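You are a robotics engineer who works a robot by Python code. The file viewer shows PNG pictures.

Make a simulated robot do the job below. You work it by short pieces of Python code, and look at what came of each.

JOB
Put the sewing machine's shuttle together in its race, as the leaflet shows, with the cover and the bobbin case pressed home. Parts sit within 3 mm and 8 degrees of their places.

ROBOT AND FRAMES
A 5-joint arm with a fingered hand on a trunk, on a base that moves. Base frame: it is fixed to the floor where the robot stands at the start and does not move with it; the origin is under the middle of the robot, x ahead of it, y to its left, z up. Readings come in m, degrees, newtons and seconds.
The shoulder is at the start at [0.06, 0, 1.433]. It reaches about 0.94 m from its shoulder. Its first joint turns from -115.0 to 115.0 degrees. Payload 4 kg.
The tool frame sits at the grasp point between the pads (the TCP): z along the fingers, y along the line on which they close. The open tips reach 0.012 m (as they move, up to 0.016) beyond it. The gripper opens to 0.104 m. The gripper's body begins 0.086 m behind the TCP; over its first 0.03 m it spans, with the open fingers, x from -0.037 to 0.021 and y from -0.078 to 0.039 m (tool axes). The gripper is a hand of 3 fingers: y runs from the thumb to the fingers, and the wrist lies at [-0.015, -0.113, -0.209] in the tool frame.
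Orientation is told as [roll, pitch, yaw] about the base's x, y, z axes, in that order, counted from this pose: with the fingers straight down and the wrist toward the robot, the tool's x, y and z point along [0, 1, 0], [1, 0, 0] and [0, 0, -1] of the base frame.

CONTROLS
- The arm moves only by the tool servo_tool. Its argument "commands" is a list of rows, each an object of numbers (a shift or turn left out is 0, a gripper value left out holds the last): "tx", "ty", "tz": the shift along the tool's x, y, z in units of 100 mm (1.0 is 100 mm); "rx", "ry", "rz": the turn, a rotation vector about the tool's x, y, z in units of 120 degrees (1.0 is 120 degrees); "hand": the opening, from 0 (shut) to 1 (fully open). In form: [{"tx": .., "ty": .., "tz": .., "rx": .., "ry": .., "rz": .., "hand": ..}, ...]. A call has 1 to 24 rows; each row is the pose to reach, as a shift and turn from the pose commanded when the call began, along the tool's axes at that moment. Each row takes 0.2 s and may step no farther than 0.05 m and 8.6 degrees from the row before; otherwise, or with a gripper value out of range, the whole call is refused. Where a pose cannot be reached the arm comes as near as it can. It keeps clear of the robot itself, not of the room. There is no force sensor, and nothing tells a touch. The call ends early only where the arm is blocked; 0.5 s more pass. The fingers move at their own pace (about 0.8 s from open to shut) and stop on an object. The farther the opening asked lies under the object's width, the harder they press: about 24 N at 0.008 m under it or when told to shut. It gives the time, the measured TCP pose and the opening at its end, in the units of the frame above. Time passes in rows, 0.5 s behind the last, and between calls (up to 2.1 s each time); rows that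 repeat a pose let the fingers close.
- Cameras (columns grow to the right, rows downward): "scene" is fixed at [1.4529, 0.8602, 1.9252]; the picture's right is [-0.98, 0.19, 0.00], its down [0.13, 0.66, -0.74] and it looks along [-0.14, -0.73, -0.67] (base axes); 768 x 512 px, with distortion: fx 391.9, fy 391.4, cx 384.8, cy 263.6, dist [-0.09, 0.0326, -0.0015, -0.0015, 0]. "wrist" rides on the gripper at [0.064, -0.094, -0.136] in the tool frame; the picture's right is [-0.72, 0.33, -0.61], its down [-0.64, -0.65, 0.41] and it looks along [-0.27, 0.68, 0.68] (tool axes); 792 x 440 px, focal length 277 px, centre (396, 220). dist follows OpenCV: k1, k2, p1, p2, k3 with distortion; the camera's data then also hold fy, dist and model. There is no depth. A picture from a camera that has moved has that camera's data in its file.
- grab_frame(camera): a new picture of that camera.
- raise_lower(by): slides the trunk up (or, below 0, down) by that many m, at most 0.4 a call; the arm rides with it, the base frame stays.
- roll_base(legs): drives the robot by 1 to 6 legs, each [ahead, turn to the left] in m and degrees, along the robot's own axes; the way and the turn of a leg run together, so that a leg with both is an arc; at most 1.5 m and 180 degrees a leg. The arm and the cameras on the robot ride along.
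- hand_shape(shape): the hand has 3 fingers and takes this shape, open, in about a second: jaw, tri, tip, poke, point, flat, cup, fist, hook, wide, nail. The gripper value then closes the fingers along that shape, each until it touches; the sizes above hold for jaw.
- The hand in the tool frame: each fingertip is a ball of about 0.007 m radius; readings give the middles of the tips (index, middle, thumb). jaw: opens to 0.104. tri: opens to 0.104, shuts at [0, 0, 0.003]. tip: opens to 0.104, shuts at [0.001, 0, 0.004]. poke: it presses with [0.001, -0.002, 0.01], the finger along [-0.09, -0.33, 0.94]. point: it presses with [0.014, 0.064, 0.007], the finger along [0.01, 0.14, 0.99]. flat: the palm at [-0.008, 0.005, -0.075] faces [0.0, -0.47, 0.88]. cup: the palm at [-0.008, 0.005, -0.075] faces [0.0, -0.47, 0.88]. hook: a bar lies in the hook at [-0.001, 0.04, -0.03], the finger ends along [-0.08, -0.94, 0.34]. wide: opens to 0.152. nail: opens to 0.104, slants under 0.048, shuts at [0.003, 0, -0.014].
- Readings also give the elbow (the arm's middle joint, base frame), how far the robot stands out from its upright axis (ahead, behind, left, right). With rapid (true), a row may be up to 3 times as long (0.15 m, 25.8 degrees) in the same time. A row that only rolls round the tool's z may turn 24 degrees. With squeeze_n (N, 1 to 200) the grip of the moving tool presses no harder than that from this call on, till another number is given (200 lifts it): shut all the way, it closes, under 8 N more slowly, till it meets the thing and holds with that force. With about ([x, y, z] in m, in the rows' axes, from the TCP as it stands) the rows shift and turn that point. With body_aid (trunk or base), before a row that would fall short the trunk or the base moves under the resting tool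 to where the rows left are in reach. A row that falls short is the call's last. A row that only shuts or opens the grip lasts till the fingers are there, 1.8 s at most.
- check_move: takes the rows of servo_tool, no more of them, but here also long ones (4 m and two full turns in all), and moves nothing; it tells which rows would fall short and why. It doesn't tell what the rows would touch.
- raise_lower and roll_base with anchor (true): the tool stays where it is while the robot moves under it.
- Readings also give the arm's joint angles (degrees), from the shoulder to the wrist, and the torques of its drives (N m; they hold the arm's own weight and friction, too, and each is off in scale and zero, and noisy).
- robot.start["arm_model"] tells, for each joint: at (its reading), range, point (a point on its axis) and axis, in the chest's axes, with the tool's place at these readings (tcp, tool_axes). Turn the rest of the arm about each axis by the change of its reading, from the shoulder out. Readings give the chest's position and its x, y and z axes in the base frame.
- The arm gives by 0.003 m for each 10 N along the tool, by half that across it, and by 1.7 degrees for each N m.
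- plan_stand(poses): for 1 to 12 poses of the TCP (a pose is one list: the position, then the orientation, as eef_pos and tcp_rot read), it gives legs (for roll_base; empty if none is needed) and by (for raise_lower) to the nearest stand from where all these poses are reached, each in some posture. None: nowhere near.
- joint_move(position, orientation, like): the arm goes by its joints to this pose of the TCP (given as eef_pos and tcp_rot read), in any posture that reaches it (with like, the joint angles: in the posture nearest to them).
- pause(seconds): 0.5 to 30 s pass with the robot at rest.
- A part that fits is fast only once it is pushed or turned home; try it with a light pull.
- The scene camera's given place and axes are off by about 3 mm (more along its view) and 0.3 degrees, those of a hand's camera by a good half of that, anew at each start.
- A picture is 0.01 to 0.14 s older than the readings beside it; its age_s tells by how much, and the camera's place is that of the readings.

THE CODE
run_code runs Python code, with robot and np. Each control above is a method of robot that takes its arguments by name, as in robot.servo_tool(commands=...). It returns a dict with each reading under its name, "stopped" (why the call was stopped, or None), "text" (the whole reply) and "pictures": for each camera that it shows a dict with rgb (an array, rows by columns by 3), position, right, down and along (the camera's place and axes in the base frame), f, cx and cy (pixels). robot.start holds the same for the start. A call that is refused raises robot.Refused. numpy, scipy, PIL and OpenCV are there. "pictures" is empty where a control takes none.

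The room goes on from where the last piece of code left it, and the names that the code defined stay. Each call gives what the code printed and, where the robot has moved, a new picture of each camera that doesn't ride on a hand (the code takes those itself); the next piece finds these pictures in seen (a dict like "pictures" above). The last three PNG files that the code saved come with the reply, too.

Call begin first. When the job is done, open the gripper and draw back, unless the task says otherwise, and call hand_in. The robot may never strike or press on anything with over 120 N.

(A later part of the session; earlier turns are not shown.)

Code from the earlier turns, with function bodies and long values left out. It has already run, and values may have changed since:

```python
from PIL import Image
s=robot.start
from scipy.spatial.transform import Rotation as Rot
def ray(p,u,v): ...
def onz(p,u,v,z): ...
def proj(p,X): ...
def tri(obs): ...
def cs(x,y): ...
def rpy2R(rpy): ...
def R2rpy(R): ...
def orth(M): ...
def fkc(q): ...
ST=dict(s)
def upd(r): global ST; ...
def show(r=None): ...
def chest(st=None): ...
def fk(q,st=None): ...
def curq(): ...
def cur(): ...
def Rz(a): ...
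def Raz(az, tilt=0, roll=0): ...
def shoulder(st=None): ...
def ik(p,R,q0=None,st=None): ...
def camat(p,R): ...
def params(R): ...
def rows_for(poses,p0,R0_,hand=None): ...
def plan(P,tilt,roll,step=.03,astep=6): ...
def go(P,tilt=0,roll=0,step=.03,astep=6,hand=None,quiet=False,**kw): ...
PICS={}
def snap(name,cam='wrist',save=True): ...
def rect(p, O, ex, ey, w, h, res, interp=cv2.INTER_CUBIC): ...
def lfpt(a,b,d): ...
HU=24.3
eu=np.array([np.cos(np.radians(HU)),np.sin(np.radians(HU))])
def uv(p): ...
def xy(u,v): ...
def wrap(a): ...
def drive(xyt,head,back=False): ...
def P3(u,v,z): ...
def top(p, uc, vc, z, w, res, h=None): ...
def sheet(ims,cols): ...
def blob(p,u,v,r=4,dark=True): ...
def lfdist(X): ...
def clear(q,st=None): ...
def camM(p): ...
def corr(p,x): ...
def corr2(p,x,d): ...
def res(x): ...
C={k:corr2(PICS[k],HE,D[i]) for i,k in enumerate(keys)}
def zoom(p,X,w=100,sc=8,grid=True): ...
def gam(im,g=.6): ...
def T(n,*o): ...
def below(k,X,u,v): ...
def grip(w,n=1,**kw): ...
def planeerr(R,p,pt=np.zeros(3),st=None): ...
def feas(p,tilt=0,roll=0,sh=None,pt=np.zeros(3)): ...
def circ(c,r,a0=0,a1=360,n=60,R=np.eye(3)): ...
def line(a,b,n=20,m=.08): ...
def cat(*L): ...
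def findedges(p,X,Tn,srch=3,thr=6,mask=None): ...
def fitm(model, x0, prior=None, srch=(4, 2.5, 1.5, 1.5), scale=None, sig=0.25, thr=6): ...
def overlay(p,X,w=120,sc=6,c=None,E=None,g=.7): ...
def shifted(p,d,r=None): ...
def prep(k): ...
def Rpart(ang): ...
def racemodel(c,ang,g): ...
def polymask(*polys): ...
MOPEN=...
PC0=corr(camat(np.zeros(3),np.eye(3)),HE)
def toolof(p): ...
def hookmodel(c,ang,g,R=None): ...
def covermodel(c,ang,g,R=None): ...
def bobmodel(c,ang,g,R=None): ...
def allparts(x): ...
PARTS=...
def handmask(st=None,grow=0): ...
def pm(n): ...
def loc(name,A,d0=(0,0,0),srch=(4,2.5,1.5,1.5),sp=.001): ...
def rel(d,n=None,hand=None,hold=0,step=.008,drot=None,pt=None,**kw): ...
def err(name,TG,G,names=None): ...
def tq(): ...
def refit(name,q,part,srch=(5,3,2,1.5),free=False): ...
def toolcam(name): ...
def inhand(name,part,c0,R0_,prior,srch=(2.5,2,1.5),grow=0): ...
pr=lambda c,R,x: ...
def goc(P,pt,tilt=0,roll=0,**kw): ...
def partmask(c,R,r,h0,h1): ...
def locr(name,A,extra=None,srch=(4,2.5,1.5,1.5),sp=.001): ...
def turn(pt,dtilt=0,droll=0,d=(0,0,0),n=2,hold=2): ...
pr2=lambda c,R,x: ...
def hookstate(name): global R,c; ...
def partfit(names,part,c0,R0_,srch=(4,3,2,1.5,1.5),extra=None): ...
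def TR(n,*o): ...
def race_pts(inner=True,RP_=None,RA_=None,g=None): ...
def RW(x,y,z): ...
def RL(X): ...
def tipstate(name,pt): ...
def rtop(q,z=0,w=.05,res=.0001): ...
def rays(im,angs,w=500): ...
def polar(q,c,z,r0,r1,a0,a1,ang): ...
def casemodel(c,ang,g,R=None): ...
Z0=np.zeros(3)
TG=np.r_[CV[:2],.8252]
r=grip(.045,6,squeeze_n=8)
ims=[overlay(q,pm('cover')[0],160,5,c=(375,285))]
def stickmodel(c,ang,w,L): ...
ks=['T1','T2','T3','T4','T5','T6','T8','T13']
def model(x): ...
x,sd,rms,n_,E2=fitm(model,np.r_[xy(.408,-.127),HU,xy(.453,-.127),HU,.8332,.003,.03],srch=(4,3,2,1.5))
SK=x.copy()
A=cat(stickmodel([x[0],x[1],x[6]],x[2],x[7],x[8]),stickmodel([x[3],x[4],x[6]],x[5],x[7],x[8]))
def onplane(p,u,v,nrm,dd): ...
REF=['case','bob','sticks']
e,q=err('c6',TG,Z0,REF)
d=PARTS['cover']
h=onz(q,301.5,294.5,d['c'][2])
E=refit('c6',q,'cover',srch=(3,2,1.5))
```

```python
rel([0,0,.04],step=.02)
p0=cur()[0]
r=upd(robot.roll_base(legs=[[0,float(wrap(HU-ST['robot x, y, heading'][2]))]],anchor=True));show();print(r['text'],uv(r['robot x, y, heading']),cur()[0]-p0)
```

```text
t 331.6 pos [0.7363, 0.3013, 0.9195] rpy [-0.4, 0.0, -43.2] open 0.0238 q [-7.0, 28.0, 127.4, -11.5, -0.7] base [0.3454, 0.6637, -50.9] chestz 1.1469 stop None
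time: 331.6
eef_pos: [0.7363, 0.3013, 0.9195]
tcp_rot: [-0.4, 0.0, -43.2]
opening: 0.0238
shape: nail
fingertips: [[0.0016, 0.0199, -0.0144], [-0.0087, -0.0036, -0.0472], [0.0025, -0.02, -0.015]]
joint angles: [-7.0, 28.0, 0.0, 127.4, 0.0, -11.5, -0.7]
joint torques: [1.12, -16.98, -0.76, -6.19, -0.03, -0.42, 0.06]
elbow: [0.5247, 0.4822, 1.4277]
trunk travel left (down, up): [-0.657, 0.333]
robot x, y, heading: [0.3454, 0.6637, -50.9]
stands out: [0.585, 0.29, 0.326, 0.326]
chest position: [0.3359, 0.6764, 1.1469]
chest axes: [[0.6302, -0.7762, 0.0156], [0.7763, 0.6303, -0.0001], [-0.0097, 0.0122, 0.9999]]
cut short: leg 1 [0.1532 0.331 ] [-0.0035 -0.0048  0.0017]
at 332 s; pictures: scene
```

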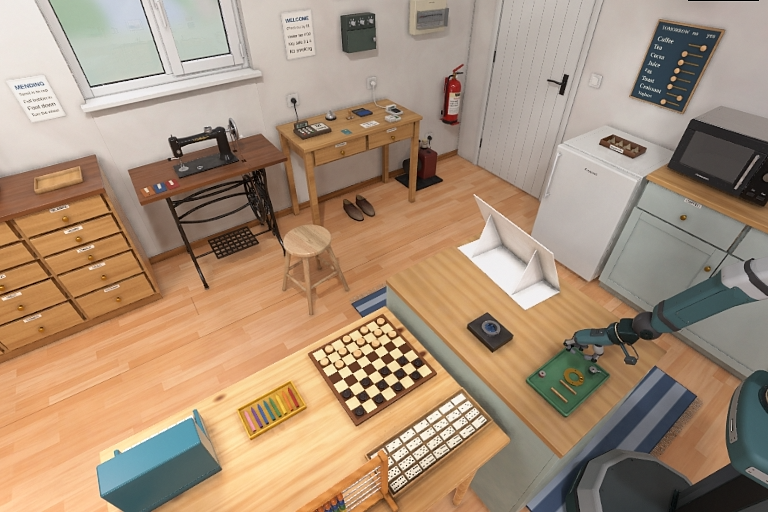

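```python
def swing(a,step=.03,dz=0):
    # turn the arm about the shoulder by a degrees (left positive), in an arc
    p0,Rc=cur();sh=shoulder();az,t,ro=params(Rc);rad=np.linalg.norm((p0-sh)[:2])
    n=int(max(abs(np.radians(a))*rad/step,abs(a)/6)+1);poses=[]
    for i in range(1,n+1):
        f=i/n;P=sh+Rz(a*f)@(p0-sh)+[0,0,dz*f];poses.append((P,feas(P,t,ro)[0]))
    while poses:
        ch,poses=poses[:22],poses[22:]
        r=upd(robot.servo_tool(commands=rows_for(ch,*cur())))
        if r['stopped']: print('STOP',r['text']);break
def base(*legs):
    r=upd(robot.roll_base(legs=[[float(a),float(b)] for a,b in legs]))
    print('base',uv(r['robot x, y, heading']).round(3),round(wrap(r['robot x, y, heading'][2]-HU),1),'hand',uv(r['eef_pos']).round(3),r['eef_pos'][2],'q',curq(),'stop',r['stopped'],r['text'].split('\n')[-1] if 'cut' in r['text'] else '',r['chest axes'][2])
    return r
swing(-38,dz=.02);base([0,38]);swing(-37);base([0,wrap(HU-ST['robot x, y, heading'][2])])
print(uv(shoulder()),feas(PARTS['cover']['c'])[1]-HU)
```

```text
base [0.152 0.326] -37.2 hand [ 0.405 -0.13 ] 0.9405 q [ 31.3  23.9 128.4  -8.7  -0.5] stop None  [0.0042, 0.0227, 0.9997]
base [0.158 0.328] 0.2 hand [ 0.403 -0.102] 0.9354 q [ 69.1  26.7 125.3  -7.4  -1.9] stop None  [-0.0099, 0.0219, 0.9997]
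[0.2145 0.3587] -75.89625877876344
at 344 s; pictures: scene
```

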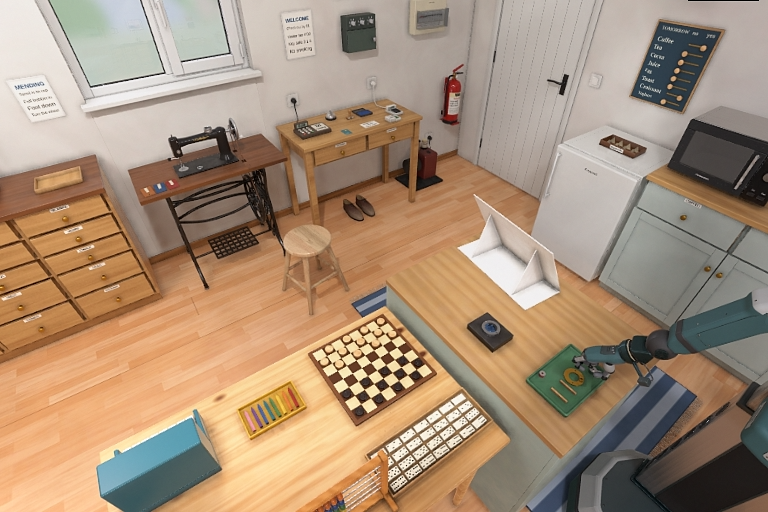

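```python
CV=PARTS['cover']['c'].copy()
R_,az=feas(CV);GN=np.array([.002,0,0])
TG=CV+Rz(az)@np.array([.0244,0,0]);TG[2]=.8252
grip(.018,4)
goc(TG+[0,0,.035],GN,0,0,step=.015);upd(robot.pause(seconds=.5));REF=['case','bob','sticks','cover']
e,q=err('a1',TG,GN,REF)
rel(-e+[0,0,.008],step=.005,hold=2);e,q=err('a1',TG,GN,REF);t0=tq();print(t0,ST['fingertips'])
sheet([gam(zoom(q,(385,285),140,6)[0],.8)],1).save('a.png')
```

```text
t 347.1 pos [0.7377, 0.2984, 0.8606] rpy [0.0, 0.1, -51.8] open 0.0186 q [75.8, 42.2, 115.1, -12.7, 0.5] base [0.3514, 0.6626, 24.5] chestz 1.1463 stop None
a1 cam shift mm [-0.31 -1.04 -0.91] sd [0.21 0.21 0.15] rms 0.29 261
  err mm [-2.42 -0.29 35.48] tool axes [ -2.1   -1.27 -35.48] reading-vision [ 0.2  0.7 -0.2] rpy [ -0.04  -0.01 -51.8 ]
a1 cam shift mm [-0.37  0.5  -0.42] sd [0.17 0.17 0.15] rms 0.4 227
  err mm [ 0.81 -0.94  7.74] tool axes [ 0.07  1.24 -7.74] reading-vision [ 0.3  1.4 -0.7] rpy [  0.09   0.05 -51.73]
[  0.7  -21.72  -5.95  -0.42   0.07] [[0.0027, 0.0162, -0.014], [-0.0087, -0.0036, -0.0472], [0.0032, -0.0174, -0.0152]]
at 350 s; pictures: scene, a.png
```

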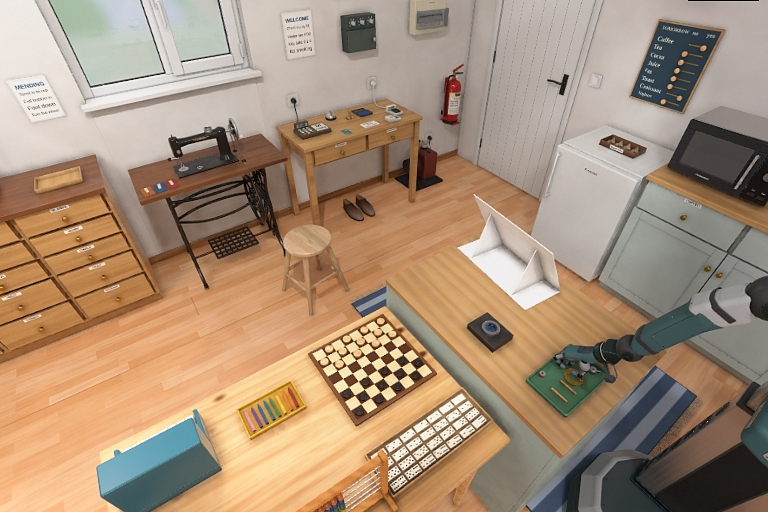

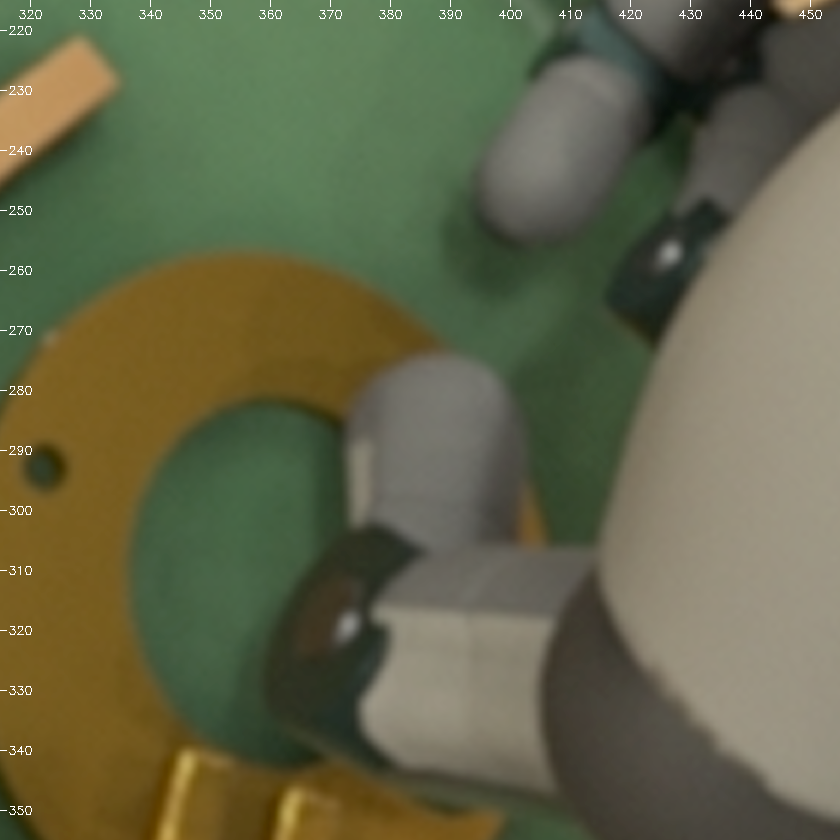

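```python
GN=np.array([.003,0,0]);REF=['case','bob','sticks']
e,q=err('a2',TG,GN,REF)
rel([-e[0]*.8,-e[1]*.8,-.005],step=.002,hold=2);e,q=err('a2',TG,GN,REF);t0=tq();print(t0)
for i in range(12):
    rel([-e[0]*.4,-e[1]*.4,-.0013],hold=1);e,q=err('a3',TG,GN,REF);print('     ',tq()-t0)
    if tq()[3]-t0[3]>.2 or (tq()-t0)[2]>1.3: break
print(ST['fingertips'])
sheet([overlay(q,pm('cover')[0],140,6,c=(385,285))],1).save('b.png')
```

```text
a2 cam shift mm [-0.39  0.47 -0.54] sd [0.18 0.18 0.15] rms 0.28 144
  err mm [ 1.62 -0.37  7.64] tool axes [ 1.06  1.29 -7.64] reading-vision [ 0.3  1.4 -0.6] rpy [  0.1    0.03 -51.72]
a2 cam shift mm [ 0.18 -0.31 -0.91] sd [0.17 0.17 0.15] rms 0.24 146
  err mm [1.25 0.32 2.6 ] tool axes [ 1.18  0.53 -2.6 ] reading-vision [-1.4  0.4 -0.2] rpy [  0.1    0.01 -51.71]
[  0.74 -21.95  -5.77  -0.39   0.09]
a3 cam shift mm [-0.17 -0.07 -0.82] sd [0.17 0.17 0.15] rms 0.27 149
  err mm [0.03 0.04 1.37] tool axes [ 0.05 -0.01 -1.37] reading-vision [ 0.9 -0.4 -0.7] rpy [  0.04  -0.   -51.76]
      [-0.09  0.1  -0.16 -0.01 -0.02]
a3 cam shift mm [ 0.23  0.35 -0.45] sd [0.17 0.17 0.14] rms 0.25 149
  err mm [-0.05  0.51  0.21] tool axes [ 0.27 -0.43 -0.21] reading-vision [-0.5 -0.5  0.1] rpy [  0.08  -0.01 -51.73]
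      [ 0.03  0.05  0.12 -0.03  0.  ]
a3 cam shift mm [ 0.06 -0.2  -0.57] sd [0.17 0.17 0.14] rms 0.32 149
  err mm [-0.37  0.09 -1.05] tool axes [-0.24 -0.29  1.05] reading-vision [-1.1  0.3 -0.6] rpy [  0.03   0.05 -51.77]
      [-0.08 -0.17 -0.09 -0.05  0.  ]
a3 cam shift mm [ 0.   -0.12 -0.43] sd [0.17 0.16 0.15] rms 0.28 146
  err mm [ 0.21  0.06 -1.4 ] tool axes [0.2  0.08 1.4 ] reading-vision [-1.   0.3  1.1] rpy [  0.06   0.02 -51.75]
      [ 0.03 -0.13  0.14 -0.02  0.  ]
a3 cam shift mm [ 0.34 -0.7  -0.45] sd [0.17 0.16 0.14] rms 0.26 146
  err mm [-0.27 -0.17 -3.26] tool axes [-0.31 -0.03  3.26] reading-vision [-0.   0.2  0.7] rpy [  0.05   0.06 -51.77]
      [ 0.02 -0.26 -0.03 -0.05  0.  ]
a3 cam shift mm [-1.   -0.12  0.32] sd [0.17 0.16 0.14] rms 0.25 148
  err mm [-0.3   0.36 -4.74] tool axes [-0.02 -0.47  4.74] reading-vision [ 0.7 -0.1  0.6] rpy [  0.08   0.   -51.73]
      [-0.26  0.2   0.13  0.1   0.  ]
a3 cam shift mm [-1.46  0.75 -0.41] sd [0.17 0.16 0.14] rms 0.26 146
  err mm [-0.06  0.09 -5.15] tool axes [-0.   -0.09  5.15] reading-vision [ 0.2 -0.4 -1.2] rpy [  0.17   0.18 -51.73]
      [-0.03  1.76  0.6   0.16 -0.03]
a3 cam shift mm [-1.17  0.21  0.65] sd [0.17 0.16 0.14] rms 0.32 144
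  err mm [ 0.15 -0.31 -5.53] tool axes [-0.09  0.37  5.53] reading-vision [-1.1  0.1 -0.1] rpy [  0.13   0.29 -51.76]
      [ 1.32  2.65  1.25  0.29 -0.15]
[[0.0027, 0.0162, -0.014], [-0.0087, -0.0036, -0.0472], [0.0031, -0.0164, -0.0152]]
at 356 s; pictures: scene, b.png
```

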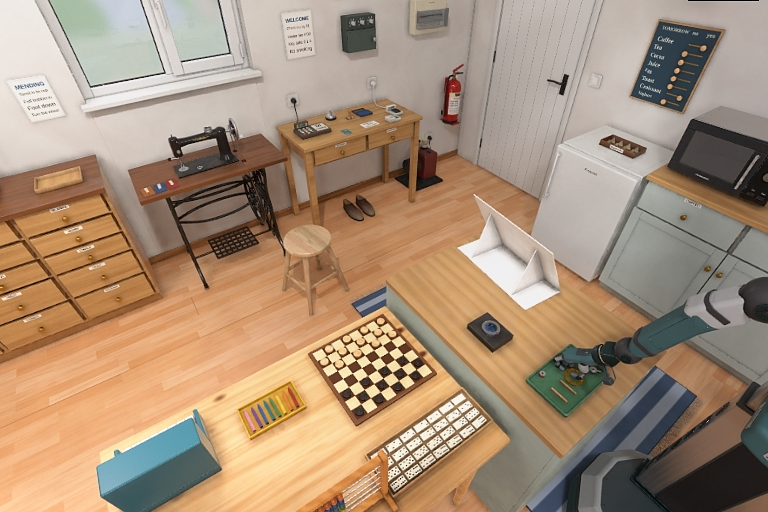

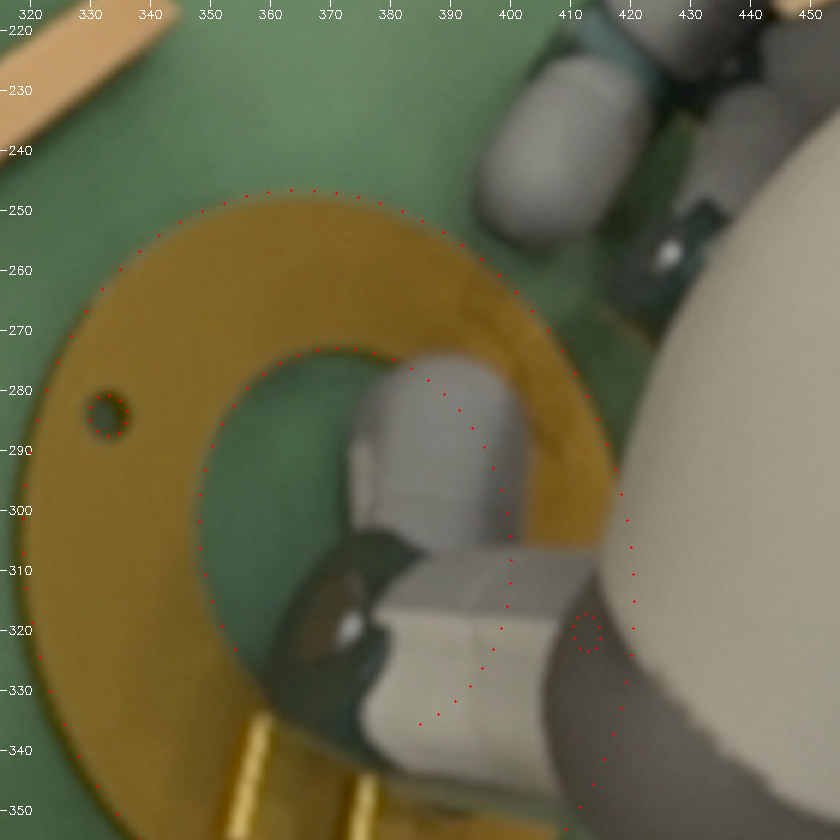

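```python
rel([0,0,.0005])
r=grip(0,6,squeeze_n=8);print(r['opening'],r['fingertips'],tq())
e,q=err('a4',TG,GN,REF);ims=[overlay(q,pm('cover')[0],140,6,c=(375,290))]
rel([0,0,.016],step=.004,hold=2);print(ST['opening'],ST['fingertips'],tq())
e,q=err('a5',TG,GN,REF);ims.append(overlay(q,pm('cover')[0],140,6,c=(375,290)))
sheet(ims,2).save('a.png')
```

```text
0.0093 [[0.0031, 0.0112, -0.0143], [-0.0093, -0.0027, -0.058], [0.0027, -0.0149, -0.0145]] [  0.94 -20.73  -4.87  -0.21   0.06]
a4 cam shift mm [-1.13 -1.41 -0.26] sd [0.16 0.16 0.14] rms 0.27 144
  err mm [ 0.28 -0.15 -6.64] tool axes [0.11 0.3  6.64] reading-vision [ 0.2 -0.5 -0.2] rpy [  0.18   0.08 -51.72]
0.009 [[0.0031, 0.0112, -0.0143], [-0.0093, -0.0027, -0.058], [0.0032, -0.0143, -0.0142]] [  0.68 -21.95  -6.    -0.44   0.08]
a5 cam shift mm [-0.32 -0.69 -0.68] sd [0.18 0.18 0.15] rms 0.29 151
  err mm [-0.65 -0.11  9.13] tool axes [-0.58 -0.32 -9.13] reading-vision [ 0.5 -1.  -0.4] rpy [  0.01   0.01 -51.78]
at 360 s; pictures: scene, a.png
```

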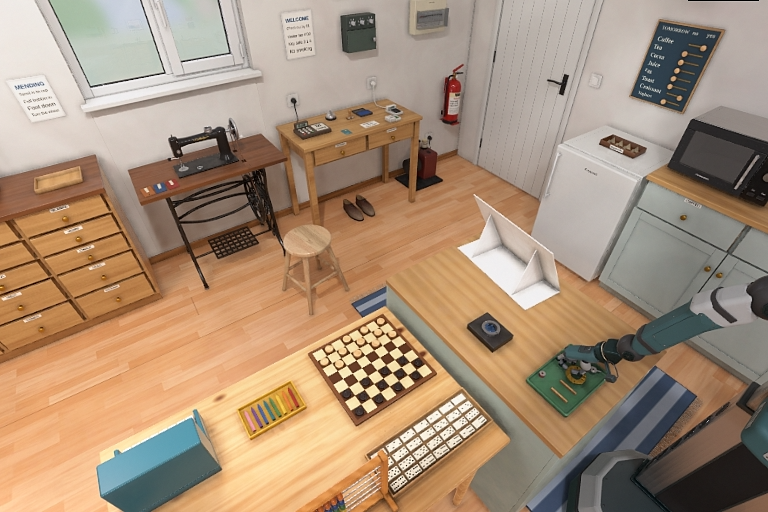

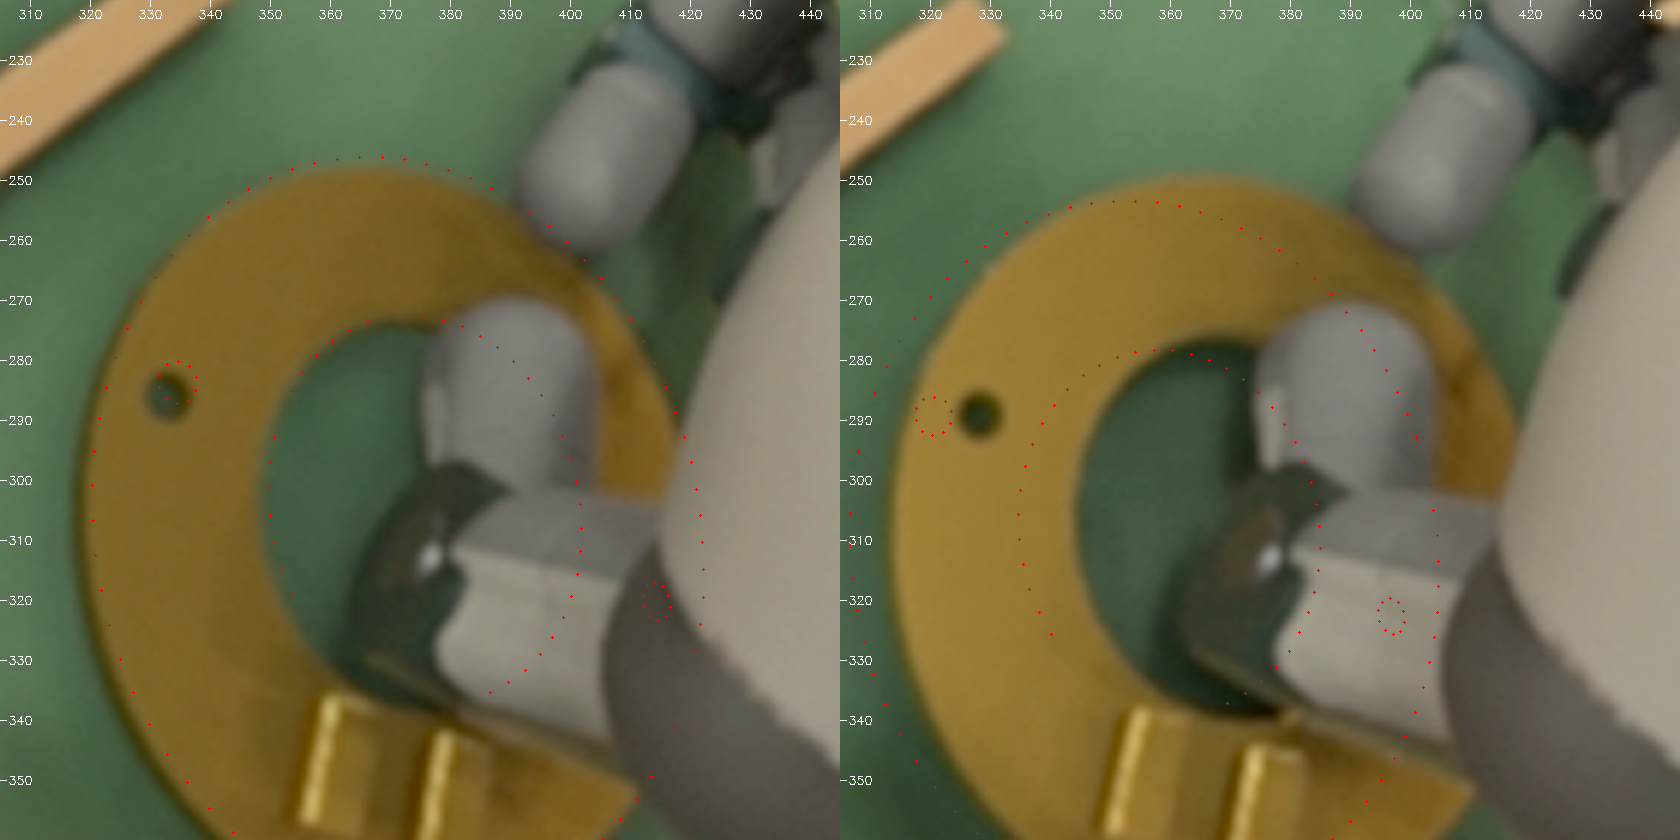

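```python
tp,tR=toolof(C['a4']);cc0=tR.T@(PARTS['cover']['c']-tp);Rc0=tR.T@Rpart(PARTS['cover']['a']);print(cc0)
prc=lambda c,R,x:np.r_[(c-cc0)/.006,x[3:6]/.2]
cc,Rcv,im=inhand('a4','cover',cc0,Rc0,prc,srch=(3,2,1.5),grow=8);ims=[]
cc,Rcv,im=inhand('a5','cover',cc+[0,0,.004],Rot.from_rotvec([-.15,0,0]).as_matrix()@Rcv,prc,srch=(4,3,2,1.5),grow=8);ims.append(im)
rel([0,0,.03],step=.006,hold=2);upd(robot.pause(seconds=2));snap('a6',save=False)
cc,Rcv,im=inhand('a6','cover',cc,Rcv,prc,srch=(3,2,1.5),grow=8);ims.append(im)
sheet(ims,2).save('b.png')
```

```text
[ 0.0028 -0.0247 -0.0096]
a4 c [  2.72 -25.29  -8.58] up [ 0.001  0.007 -1.   ] dir -167.6 sd [0.14 0.17 0.24] [0.4 0.6 0.4] rms 0.24 70
a5 c [  2.94 -25.92  -6.53] up [ 0.075 -0.063 -0.995] dir -166.6 sd [0.13 0.16 0.24] [0.5 0.8 0.4] rms 0.18 69
a6 c [  2.3  -25.31  -7.57] up [ 0.107  0.007 -0.994] dir -166.2 sd [0.13 0.17 0.25] [0.5 0.8 0.4] rms 0.3 69
at 364 s; pictures: scene, b.png
```

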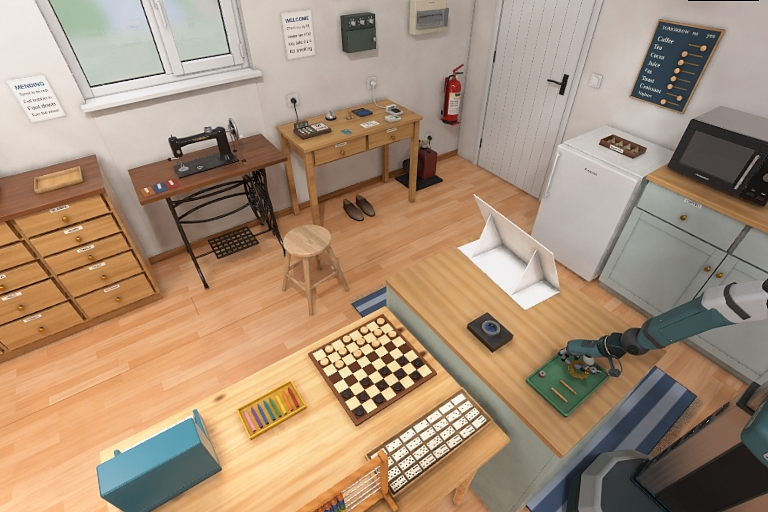

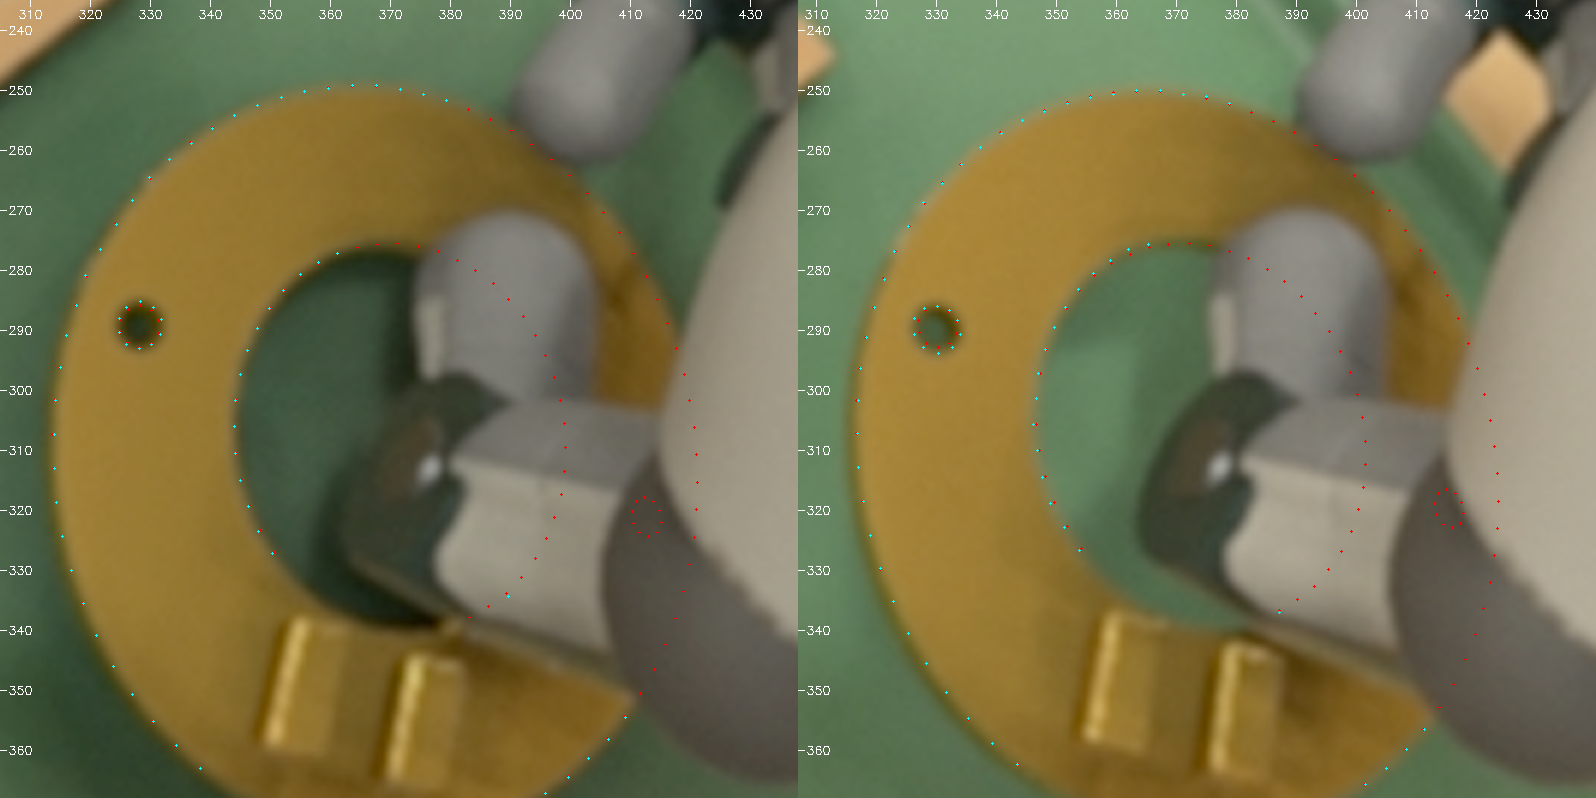

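```python
swing(-16,step=.012,dz=.005);base([.28,0]);snap('a7',save=False)
cc,Rcv,im=inhand('a7','cover',cc,Rcv,prc,srch=(4,3,2,1.5),grow=8)
SC=np.r_[(SK[:2]+SK[3:5])/2,.8332+.003]
print(feas(SC,pt=cc)[1]-HU)
Image.fromarray(im).save('a.png')
```

```text
base [0.432 0.331] 0.1 hand [ 0.495 -0.19 ] 0.8677 q [ 92.3  39.7 116.9 -12.3  -0.3] stop None  [0.0019, 0.0146, 0.9999]
a7 c [  2.21 -24.96  -7.27] up [ 0.215 -0.02  -0.977] dir -167.6 sd [0.15 0.21 0.37] [0.7 1.5 0.5] rms 0.44 61
-100.88699564613196
at 370 s; pictures: scene, a.png
```

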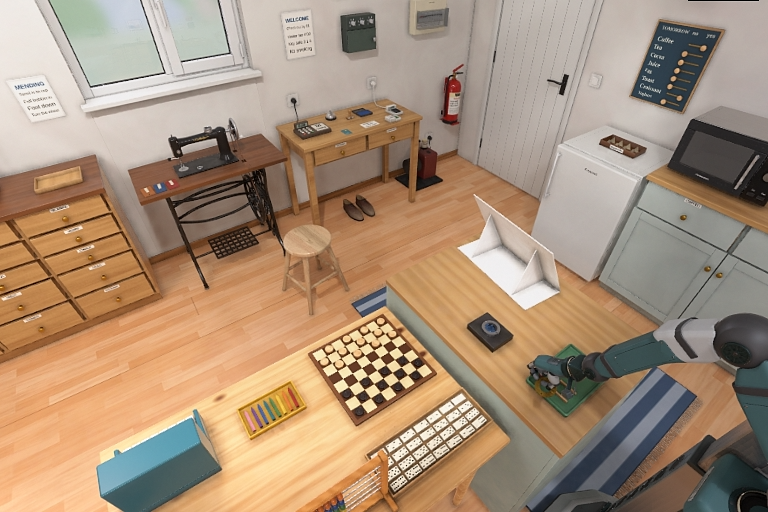

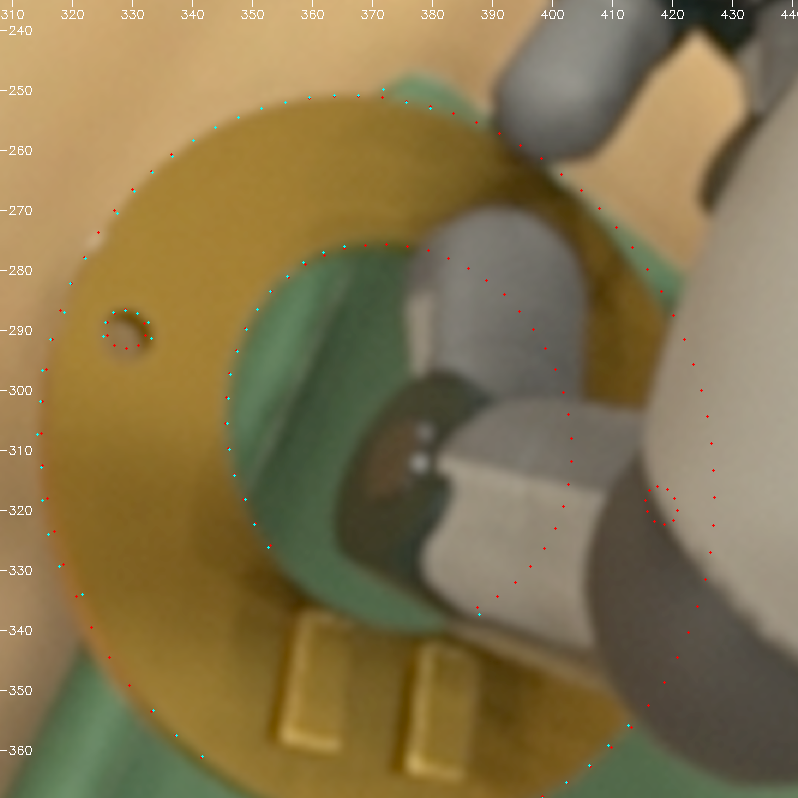

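```python
goc(SC+[0,0,.03],cc,0,0,step=.01);upd(robot.pause(seconds=.5))
def covmask(c,R): return partmask(c,R,.0325,0,-.003)
def locg(name,A,extra=None): return locr(name,A,extra)
def covstate(name,refs):
    global cc,Rcv
    q,tp,tR=locr(name,cat(*[pm(n) for n in refs]),covmask(cc,Rcv))
    cc,Rcv,im=inhand(name,'cover',cc,Rcv,prc,srch=(3,2,1.5),grow=8)
    e=tp+tR@cc-SC;print('  cover-target',(e*1000).round(1),'up',(tR@Rcv)[:,2].round(3));return e,im
e,im=covstate('a8',['bob','sticks','case'])
rel(-e+[0,0,.008],step=.004,hold=2);e,im=covstate('a9',['bob','sticks','case']);ims=[im]
rel(-e+[0,0,.003],step=.002,hold=2);e,im=covstate('a9',['bob','sticks','case']);ims.append(im)
sheet(ims,2).save('b.png')
```

```text
t 373.3 pos [0.786, 0.3252, 0.857] rpy [-0.2, 0.2, -76.7] open 0.0095 q [101.3, 39.8, 120.7, -16.5, 0.1] base [0.5993, 0.778, 24.4] chestz 1.1464 stop None
a8 shift [-1.39 -0.9  -0.4 ] sd [0.18 0.21 0.23] rms 0.3 147 read-vis [-0.4 -0.4  0.8] tq [  0.78 -20.71  -5.75  -0.49   0.11]
a8 c [  2.64 -23.93  -5.19] up [ 0.024  0.029 -0.999] dir -162.5 sd [0.26 0.3  0.38] [0.8 1.2 0.9] rms 0.36 28
  cover-target [ -0.6 -10.1  25.9] up [ 0.033 -0.025  0.999]
a9 shift [-0.91 -0.79  0.17] sd [0.22 0.21 0.23] rms 0.29 132 read-vis [0.1 1.  0. ] tq [  1.09 -21.24  -5.15  -0.51   0.07]
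a9 c [  1.31 -24.89  -6.78] up [ 0.243 -0.019 -0.97 ] dir -172.0 sd [0.12 0.15 0.29] [0.6 1.1 0.5] rms 0.21 56
  cover-target [-6.   0.4 11.2] up [0.234 0.072 0.969]
a9 shift [-0.26 -0.6   0.8 ] sd [0.22 0.2  0.22] rms 0.22 129 read-vis [0.1 1.  0.6] tq [  0.83 -21.11  -4.9   -0.49   0.11]
a9 c [  1.77 -25.18  -7.9 ] up [ 0.166 -0.002 -0.986] dir -164.1 sd [0.13 0.18 0.28] [0.5 1.  0.4] rms 0.18 66
  cover-target [1.  1.4 4.1] up [0.166 0.044 0.985]
at 378 s; pictures: scene, b.png
```

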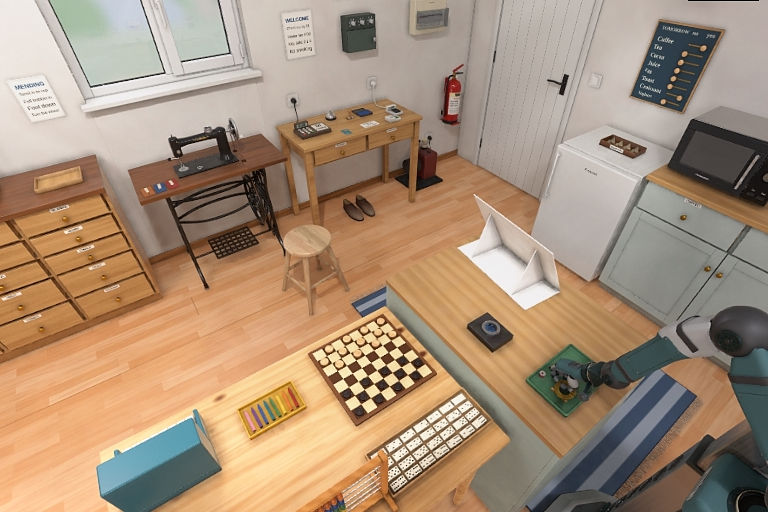

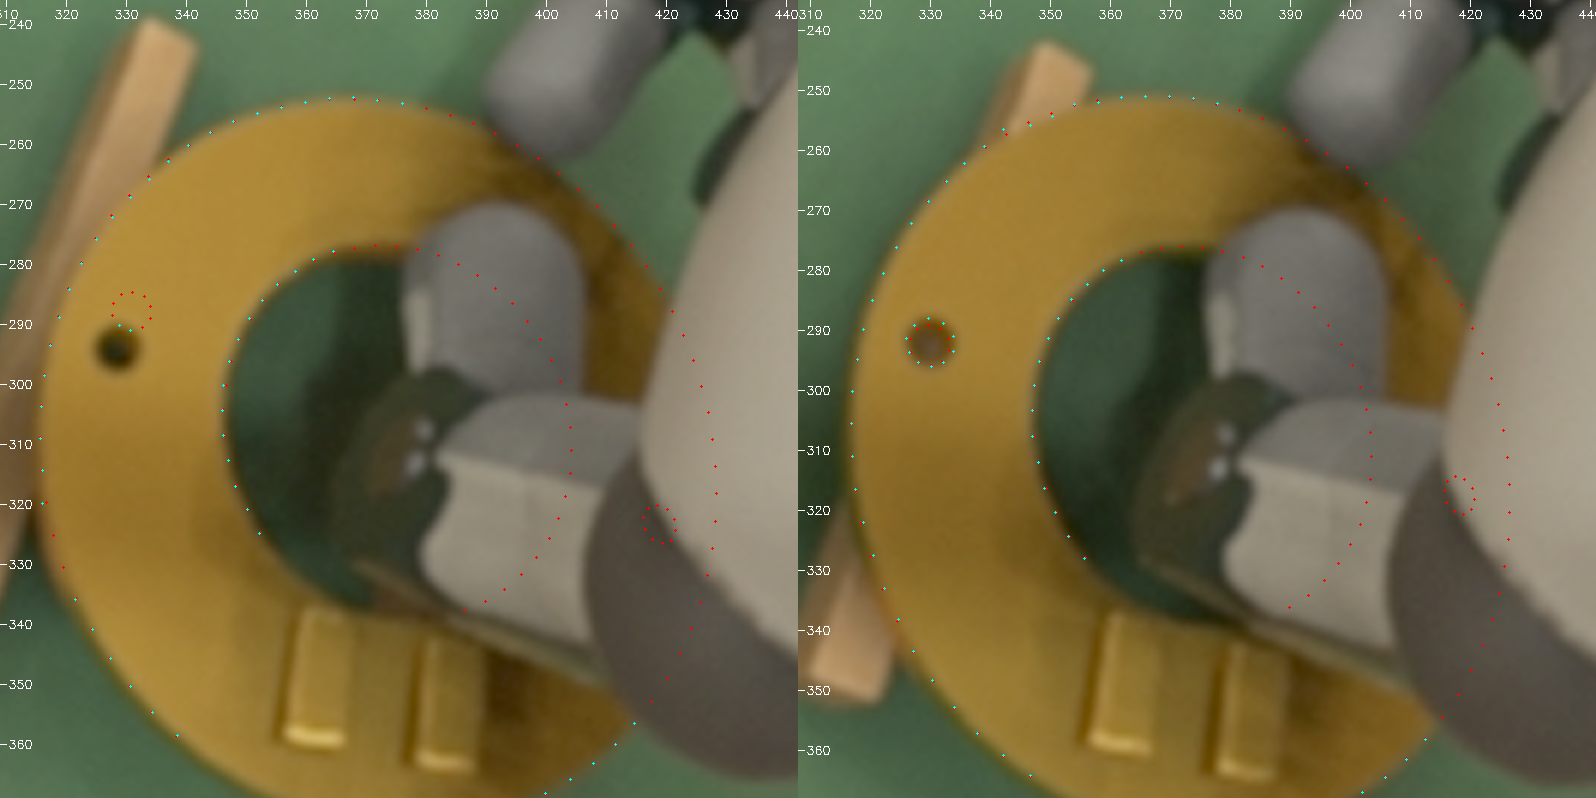

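```python
for k in ['a7','a8','a9']: print(PICS[k]['st']['chest axes'][2],PICS[k]['st']['chest position'],PICS[k]['st']['robot x, y, heading'])
rel(-e*[.7,.7,.6],step=.002,hold=2);e,im=covstate('a10',['bob','sticks','case'])
rel(-e*[.5,.5,.9],step=.002,hold=2);e,im=covstate('a10',['bob','sticks','case']);ims=[im]
grip(.022,5,squeeze_n=200);rel([0,0,.03],step=.006,hold=1)
rel(np.r_[-eu*.04,0.005],hold=2)
q,tp,tR=locr('a11',cat(*[pm(n) for n in ['bob','case','sticks']]))
ims.append(gam(zoom(q,SC,160,5)[0],.8))
sheet(ims,2).save('a.png')
```

```text
[0.0019, 0.0146, 0.9999] [0.6024, 0.7949, 1.1457] [0.5992, 0.778, 24.4]
[0.0046, 0.0127, 0.9999] [0.606, 0.7934, 1.1461] [0.5993, 0.778, 24.4]
[0.0037, 0.0133, 0.9999] [0.6045, 0.7925, 1.1466] [0.5993, 0.778, 24.4]
a10 shift [-1.28 -0.76  0.56] sd [0.21 0.18 0.22] rms 0.23 127 read-vis [ 0.5  0.7 -0.3] tq [  0.82 -20.2   -5.58  -0.43   0.09]
a10 c [  1.95 -25.24  -7.87] up [ 0.079 -0.004 -0.997] dir -164.5 sd [0.16 0.21 0.28] [0.5 0.9 0.4] rms 0.19 63
  cover-target [0.1 0.2 1.4] up [0.082 0.027 0.996]
a10 shift [-0.4  -0.79  0.42] sd [0.2  0.17 0.22] rms 0.26 127 read-vis [-0.1  1.7  0.4] tq [  0.74 -20.63  -5.02  -0.42   0.1 ]
a10 c [  1.85 -25.12  -7.82] up [ 0.038  0.002 -0.999] dir -164.8 sd [0.17 0.2  0.29] [0.5 0.8 0.4] rms 0.25 63
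  cover-target [-0.6 -0.2 -0.1] up [0.044 0.012 0.999]
a11 shift [-0.53 -0.55 -1.13] sd [0.21 0.2  0.2 ] rms 0.38 132 read-vis [ 1.1  1.1 -0.7] tq [  0.44 -19.68  -5.91  -0.42   0.09]
at 387 s; pictures: scene, a.png
```

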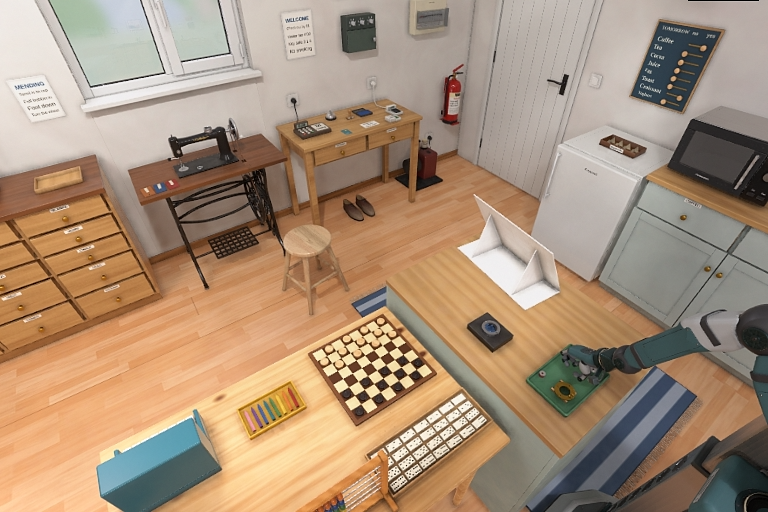

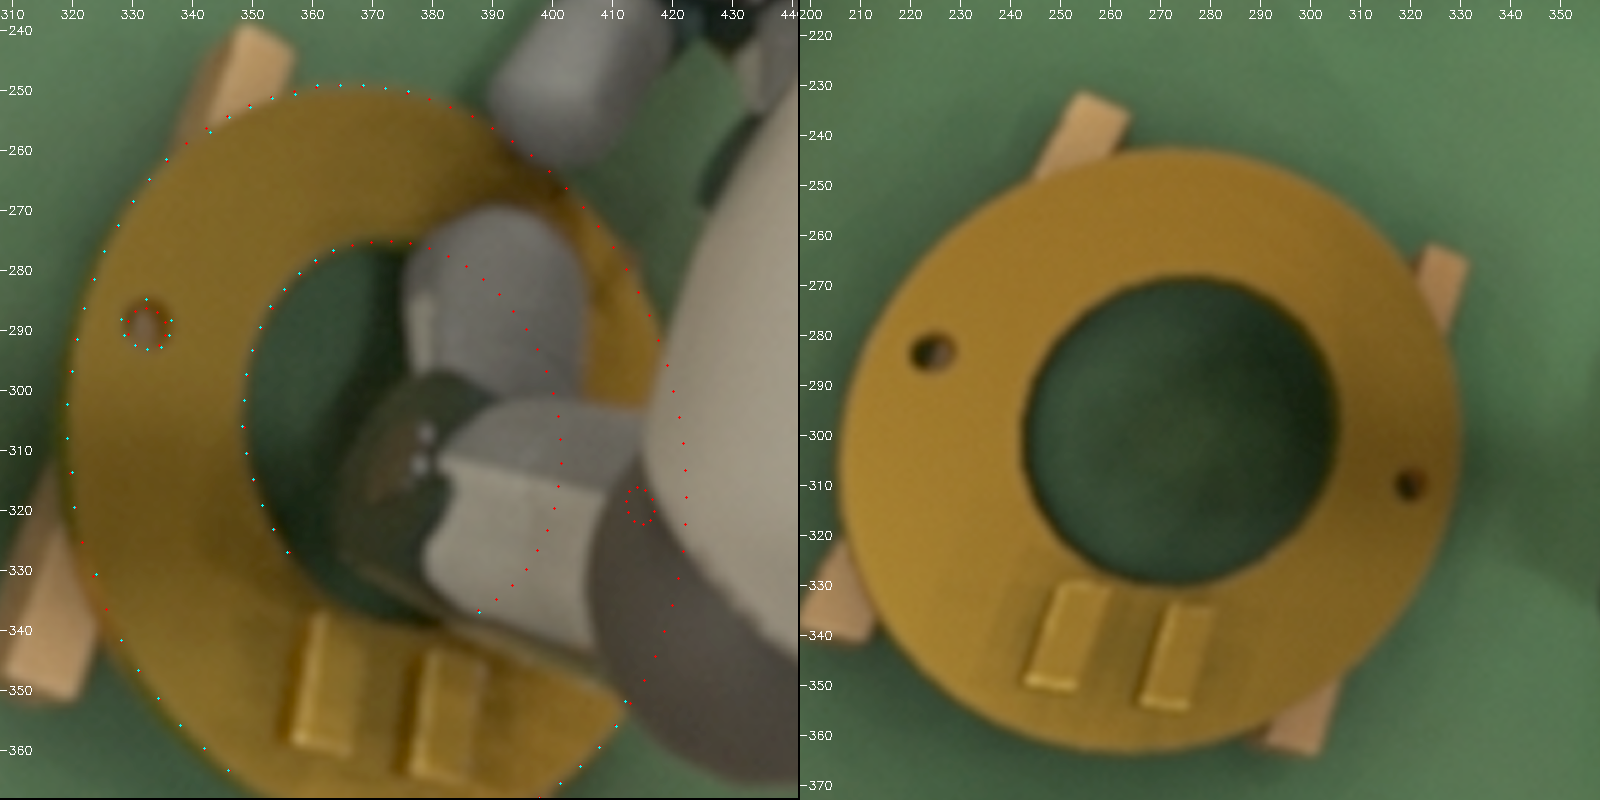

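```python
d=PARTS['cover'];d['c']=SC.copy();d['a']=HU+94;E=refit('a11',C['a11'],'cover');print(uv(d['c']),d['a']-HU)
go(P3(.45,-.10,.95),0,0,quiet=True)
b=uv(ST['robot x, y, heading'])
base([-b[0],0])
b=uv(ST['robot x, y, heading']);rad=.345
base([-rad*np.pi/2,90])
```

```text
cover moved [-0.52  2.42] -0.77 rms 0.33 126 [0.     0.     0.2611]
[ 0.4307 -0.1256] 93.23316471969135
base [-0.008  0.331] 0.3 hand [ 0.011 -0.105] 0.9501 q [ 97.5  20.8 132.1  -8.4  -0.1] stop None  [-0.0107, 0.0222, 0.9997]
base [-0.344 -0.014] 90.4 hand [0.088 0.004] 0.9546 q [ 97.4  16.4 137.  -10.5  -0.2] stop None cut short: leg 1 [0.0003, -0.0008, 1.0]
at 397 s; pictures: scene
```

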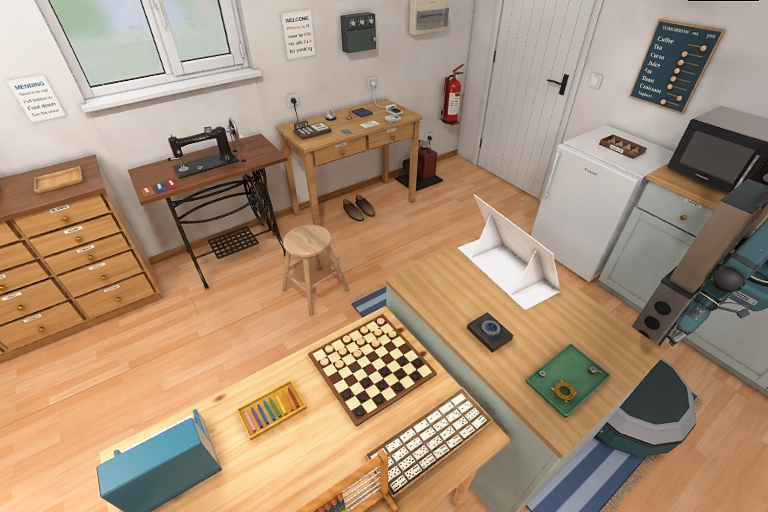

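```python
base([-.25,0]);swing(25);base([0,-45])
CV=PARTS['cover']['c'].copy();R_,az=feas(CV);print(az-HU,ik(CV,R_),clear(ik(CV,R_)[0]))
upd(robot.hand_shape(shape='tri'));grip(.074,4)
go(CV+[0,0,.06],0,0);go(CV+[0,0,.03],0,0,step=.01);upd(robot.pause(seconds=.5))
GT=np.array([0,0,.0035]);TG=CV-[0,0,.0015];REF=['cover','bob','case']
e,q=err('b1',TG,GT,REF);print(ST['fingertips'])
Image.fromarray(overlay(q,np.r_[q['A'][0],pm('sticks')[0]],200,4,c=(360,280))).save('b.png')
```

```text
base [-0.351 -0.264] 90.4 hand [ 0.092 -0.241] 0.959 q [ 97.4  15.6 137.   -9.5  -0.2] stop None  [-0.0002, 0.0004, 1.0]
base [-0.349 -0.261] 45.4 hand [ 0.087 -0.403] 0.9603 q [ 72.5  14.7 137.8  -9.3   0.1] stop None  [0.0, 0.0001, 1.0]
6.122290955630142 (array([39.1536, 67.22  , 61.9285, 13.8468, -0.0021]), np.float64(0.0014985492171285004), np.float64(0.0037082789793274635)) {'up': np.float64(0.341), 'fore': np.float64(0.258), 'hand': np.float64(0.29), 'cam': np.float64(0.379)}
t 410.2 pos [0.7861, 0.3612, 0.8955] rpy [-0.1, 0.0, 30.4] open 0.0736 q [39.2, 61.2, 64.1, 17.8, 0.0] base [0.1313, -0.0826, 69.7] chestz 1.1494 stop None
t 411.2 pos [0.7852, 0.3628, 0.8653] rpy [0.1, -0.1, 30.4] open 0.0736 q [39.2, 64.4, 63.5, 15.1, 0.1] base [0.1313, -0.0826, 69.7] chestz 1.1494 stop None
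b1 cam shift mm [0.18 0.   0.03] sd [0.23 0.28 0.31] rms 0.2 130
  err mm [-0.88 -0.19 27.32] tool axes [  0.3   -0.83 -27.32] reading-vision [-0.   1.1 -0.2] rpy [ 0.04 -0.06 30.45]
[[0.0083, 0.0443, 0.0042], [-0.0084, 0.0441, 0.0037], [-0.0002, -0.0447, 0.0029]]
at 412 s; pictures: scene, b.png
```

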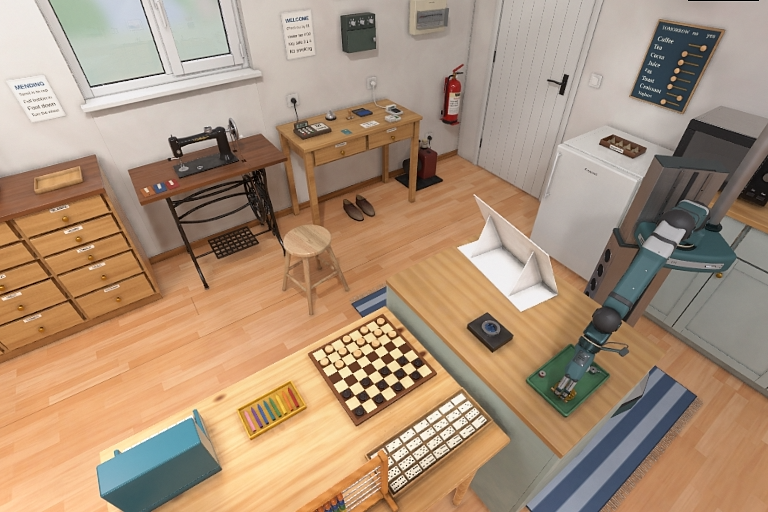

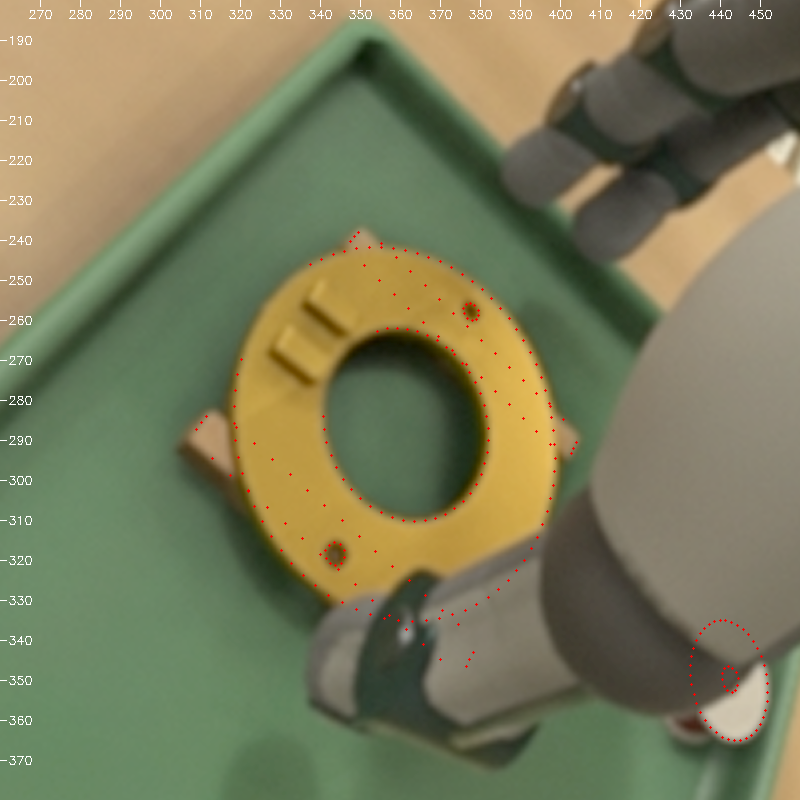

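```python
a=zoom(s['pictures']['scene'],(510,252),130,7)[0];b=zoom(seen['scene'],(510,252),130,7)[0]
sheet([a,b],2).save('a.png')
```

```text
at 412 s; pictures: a.png
```

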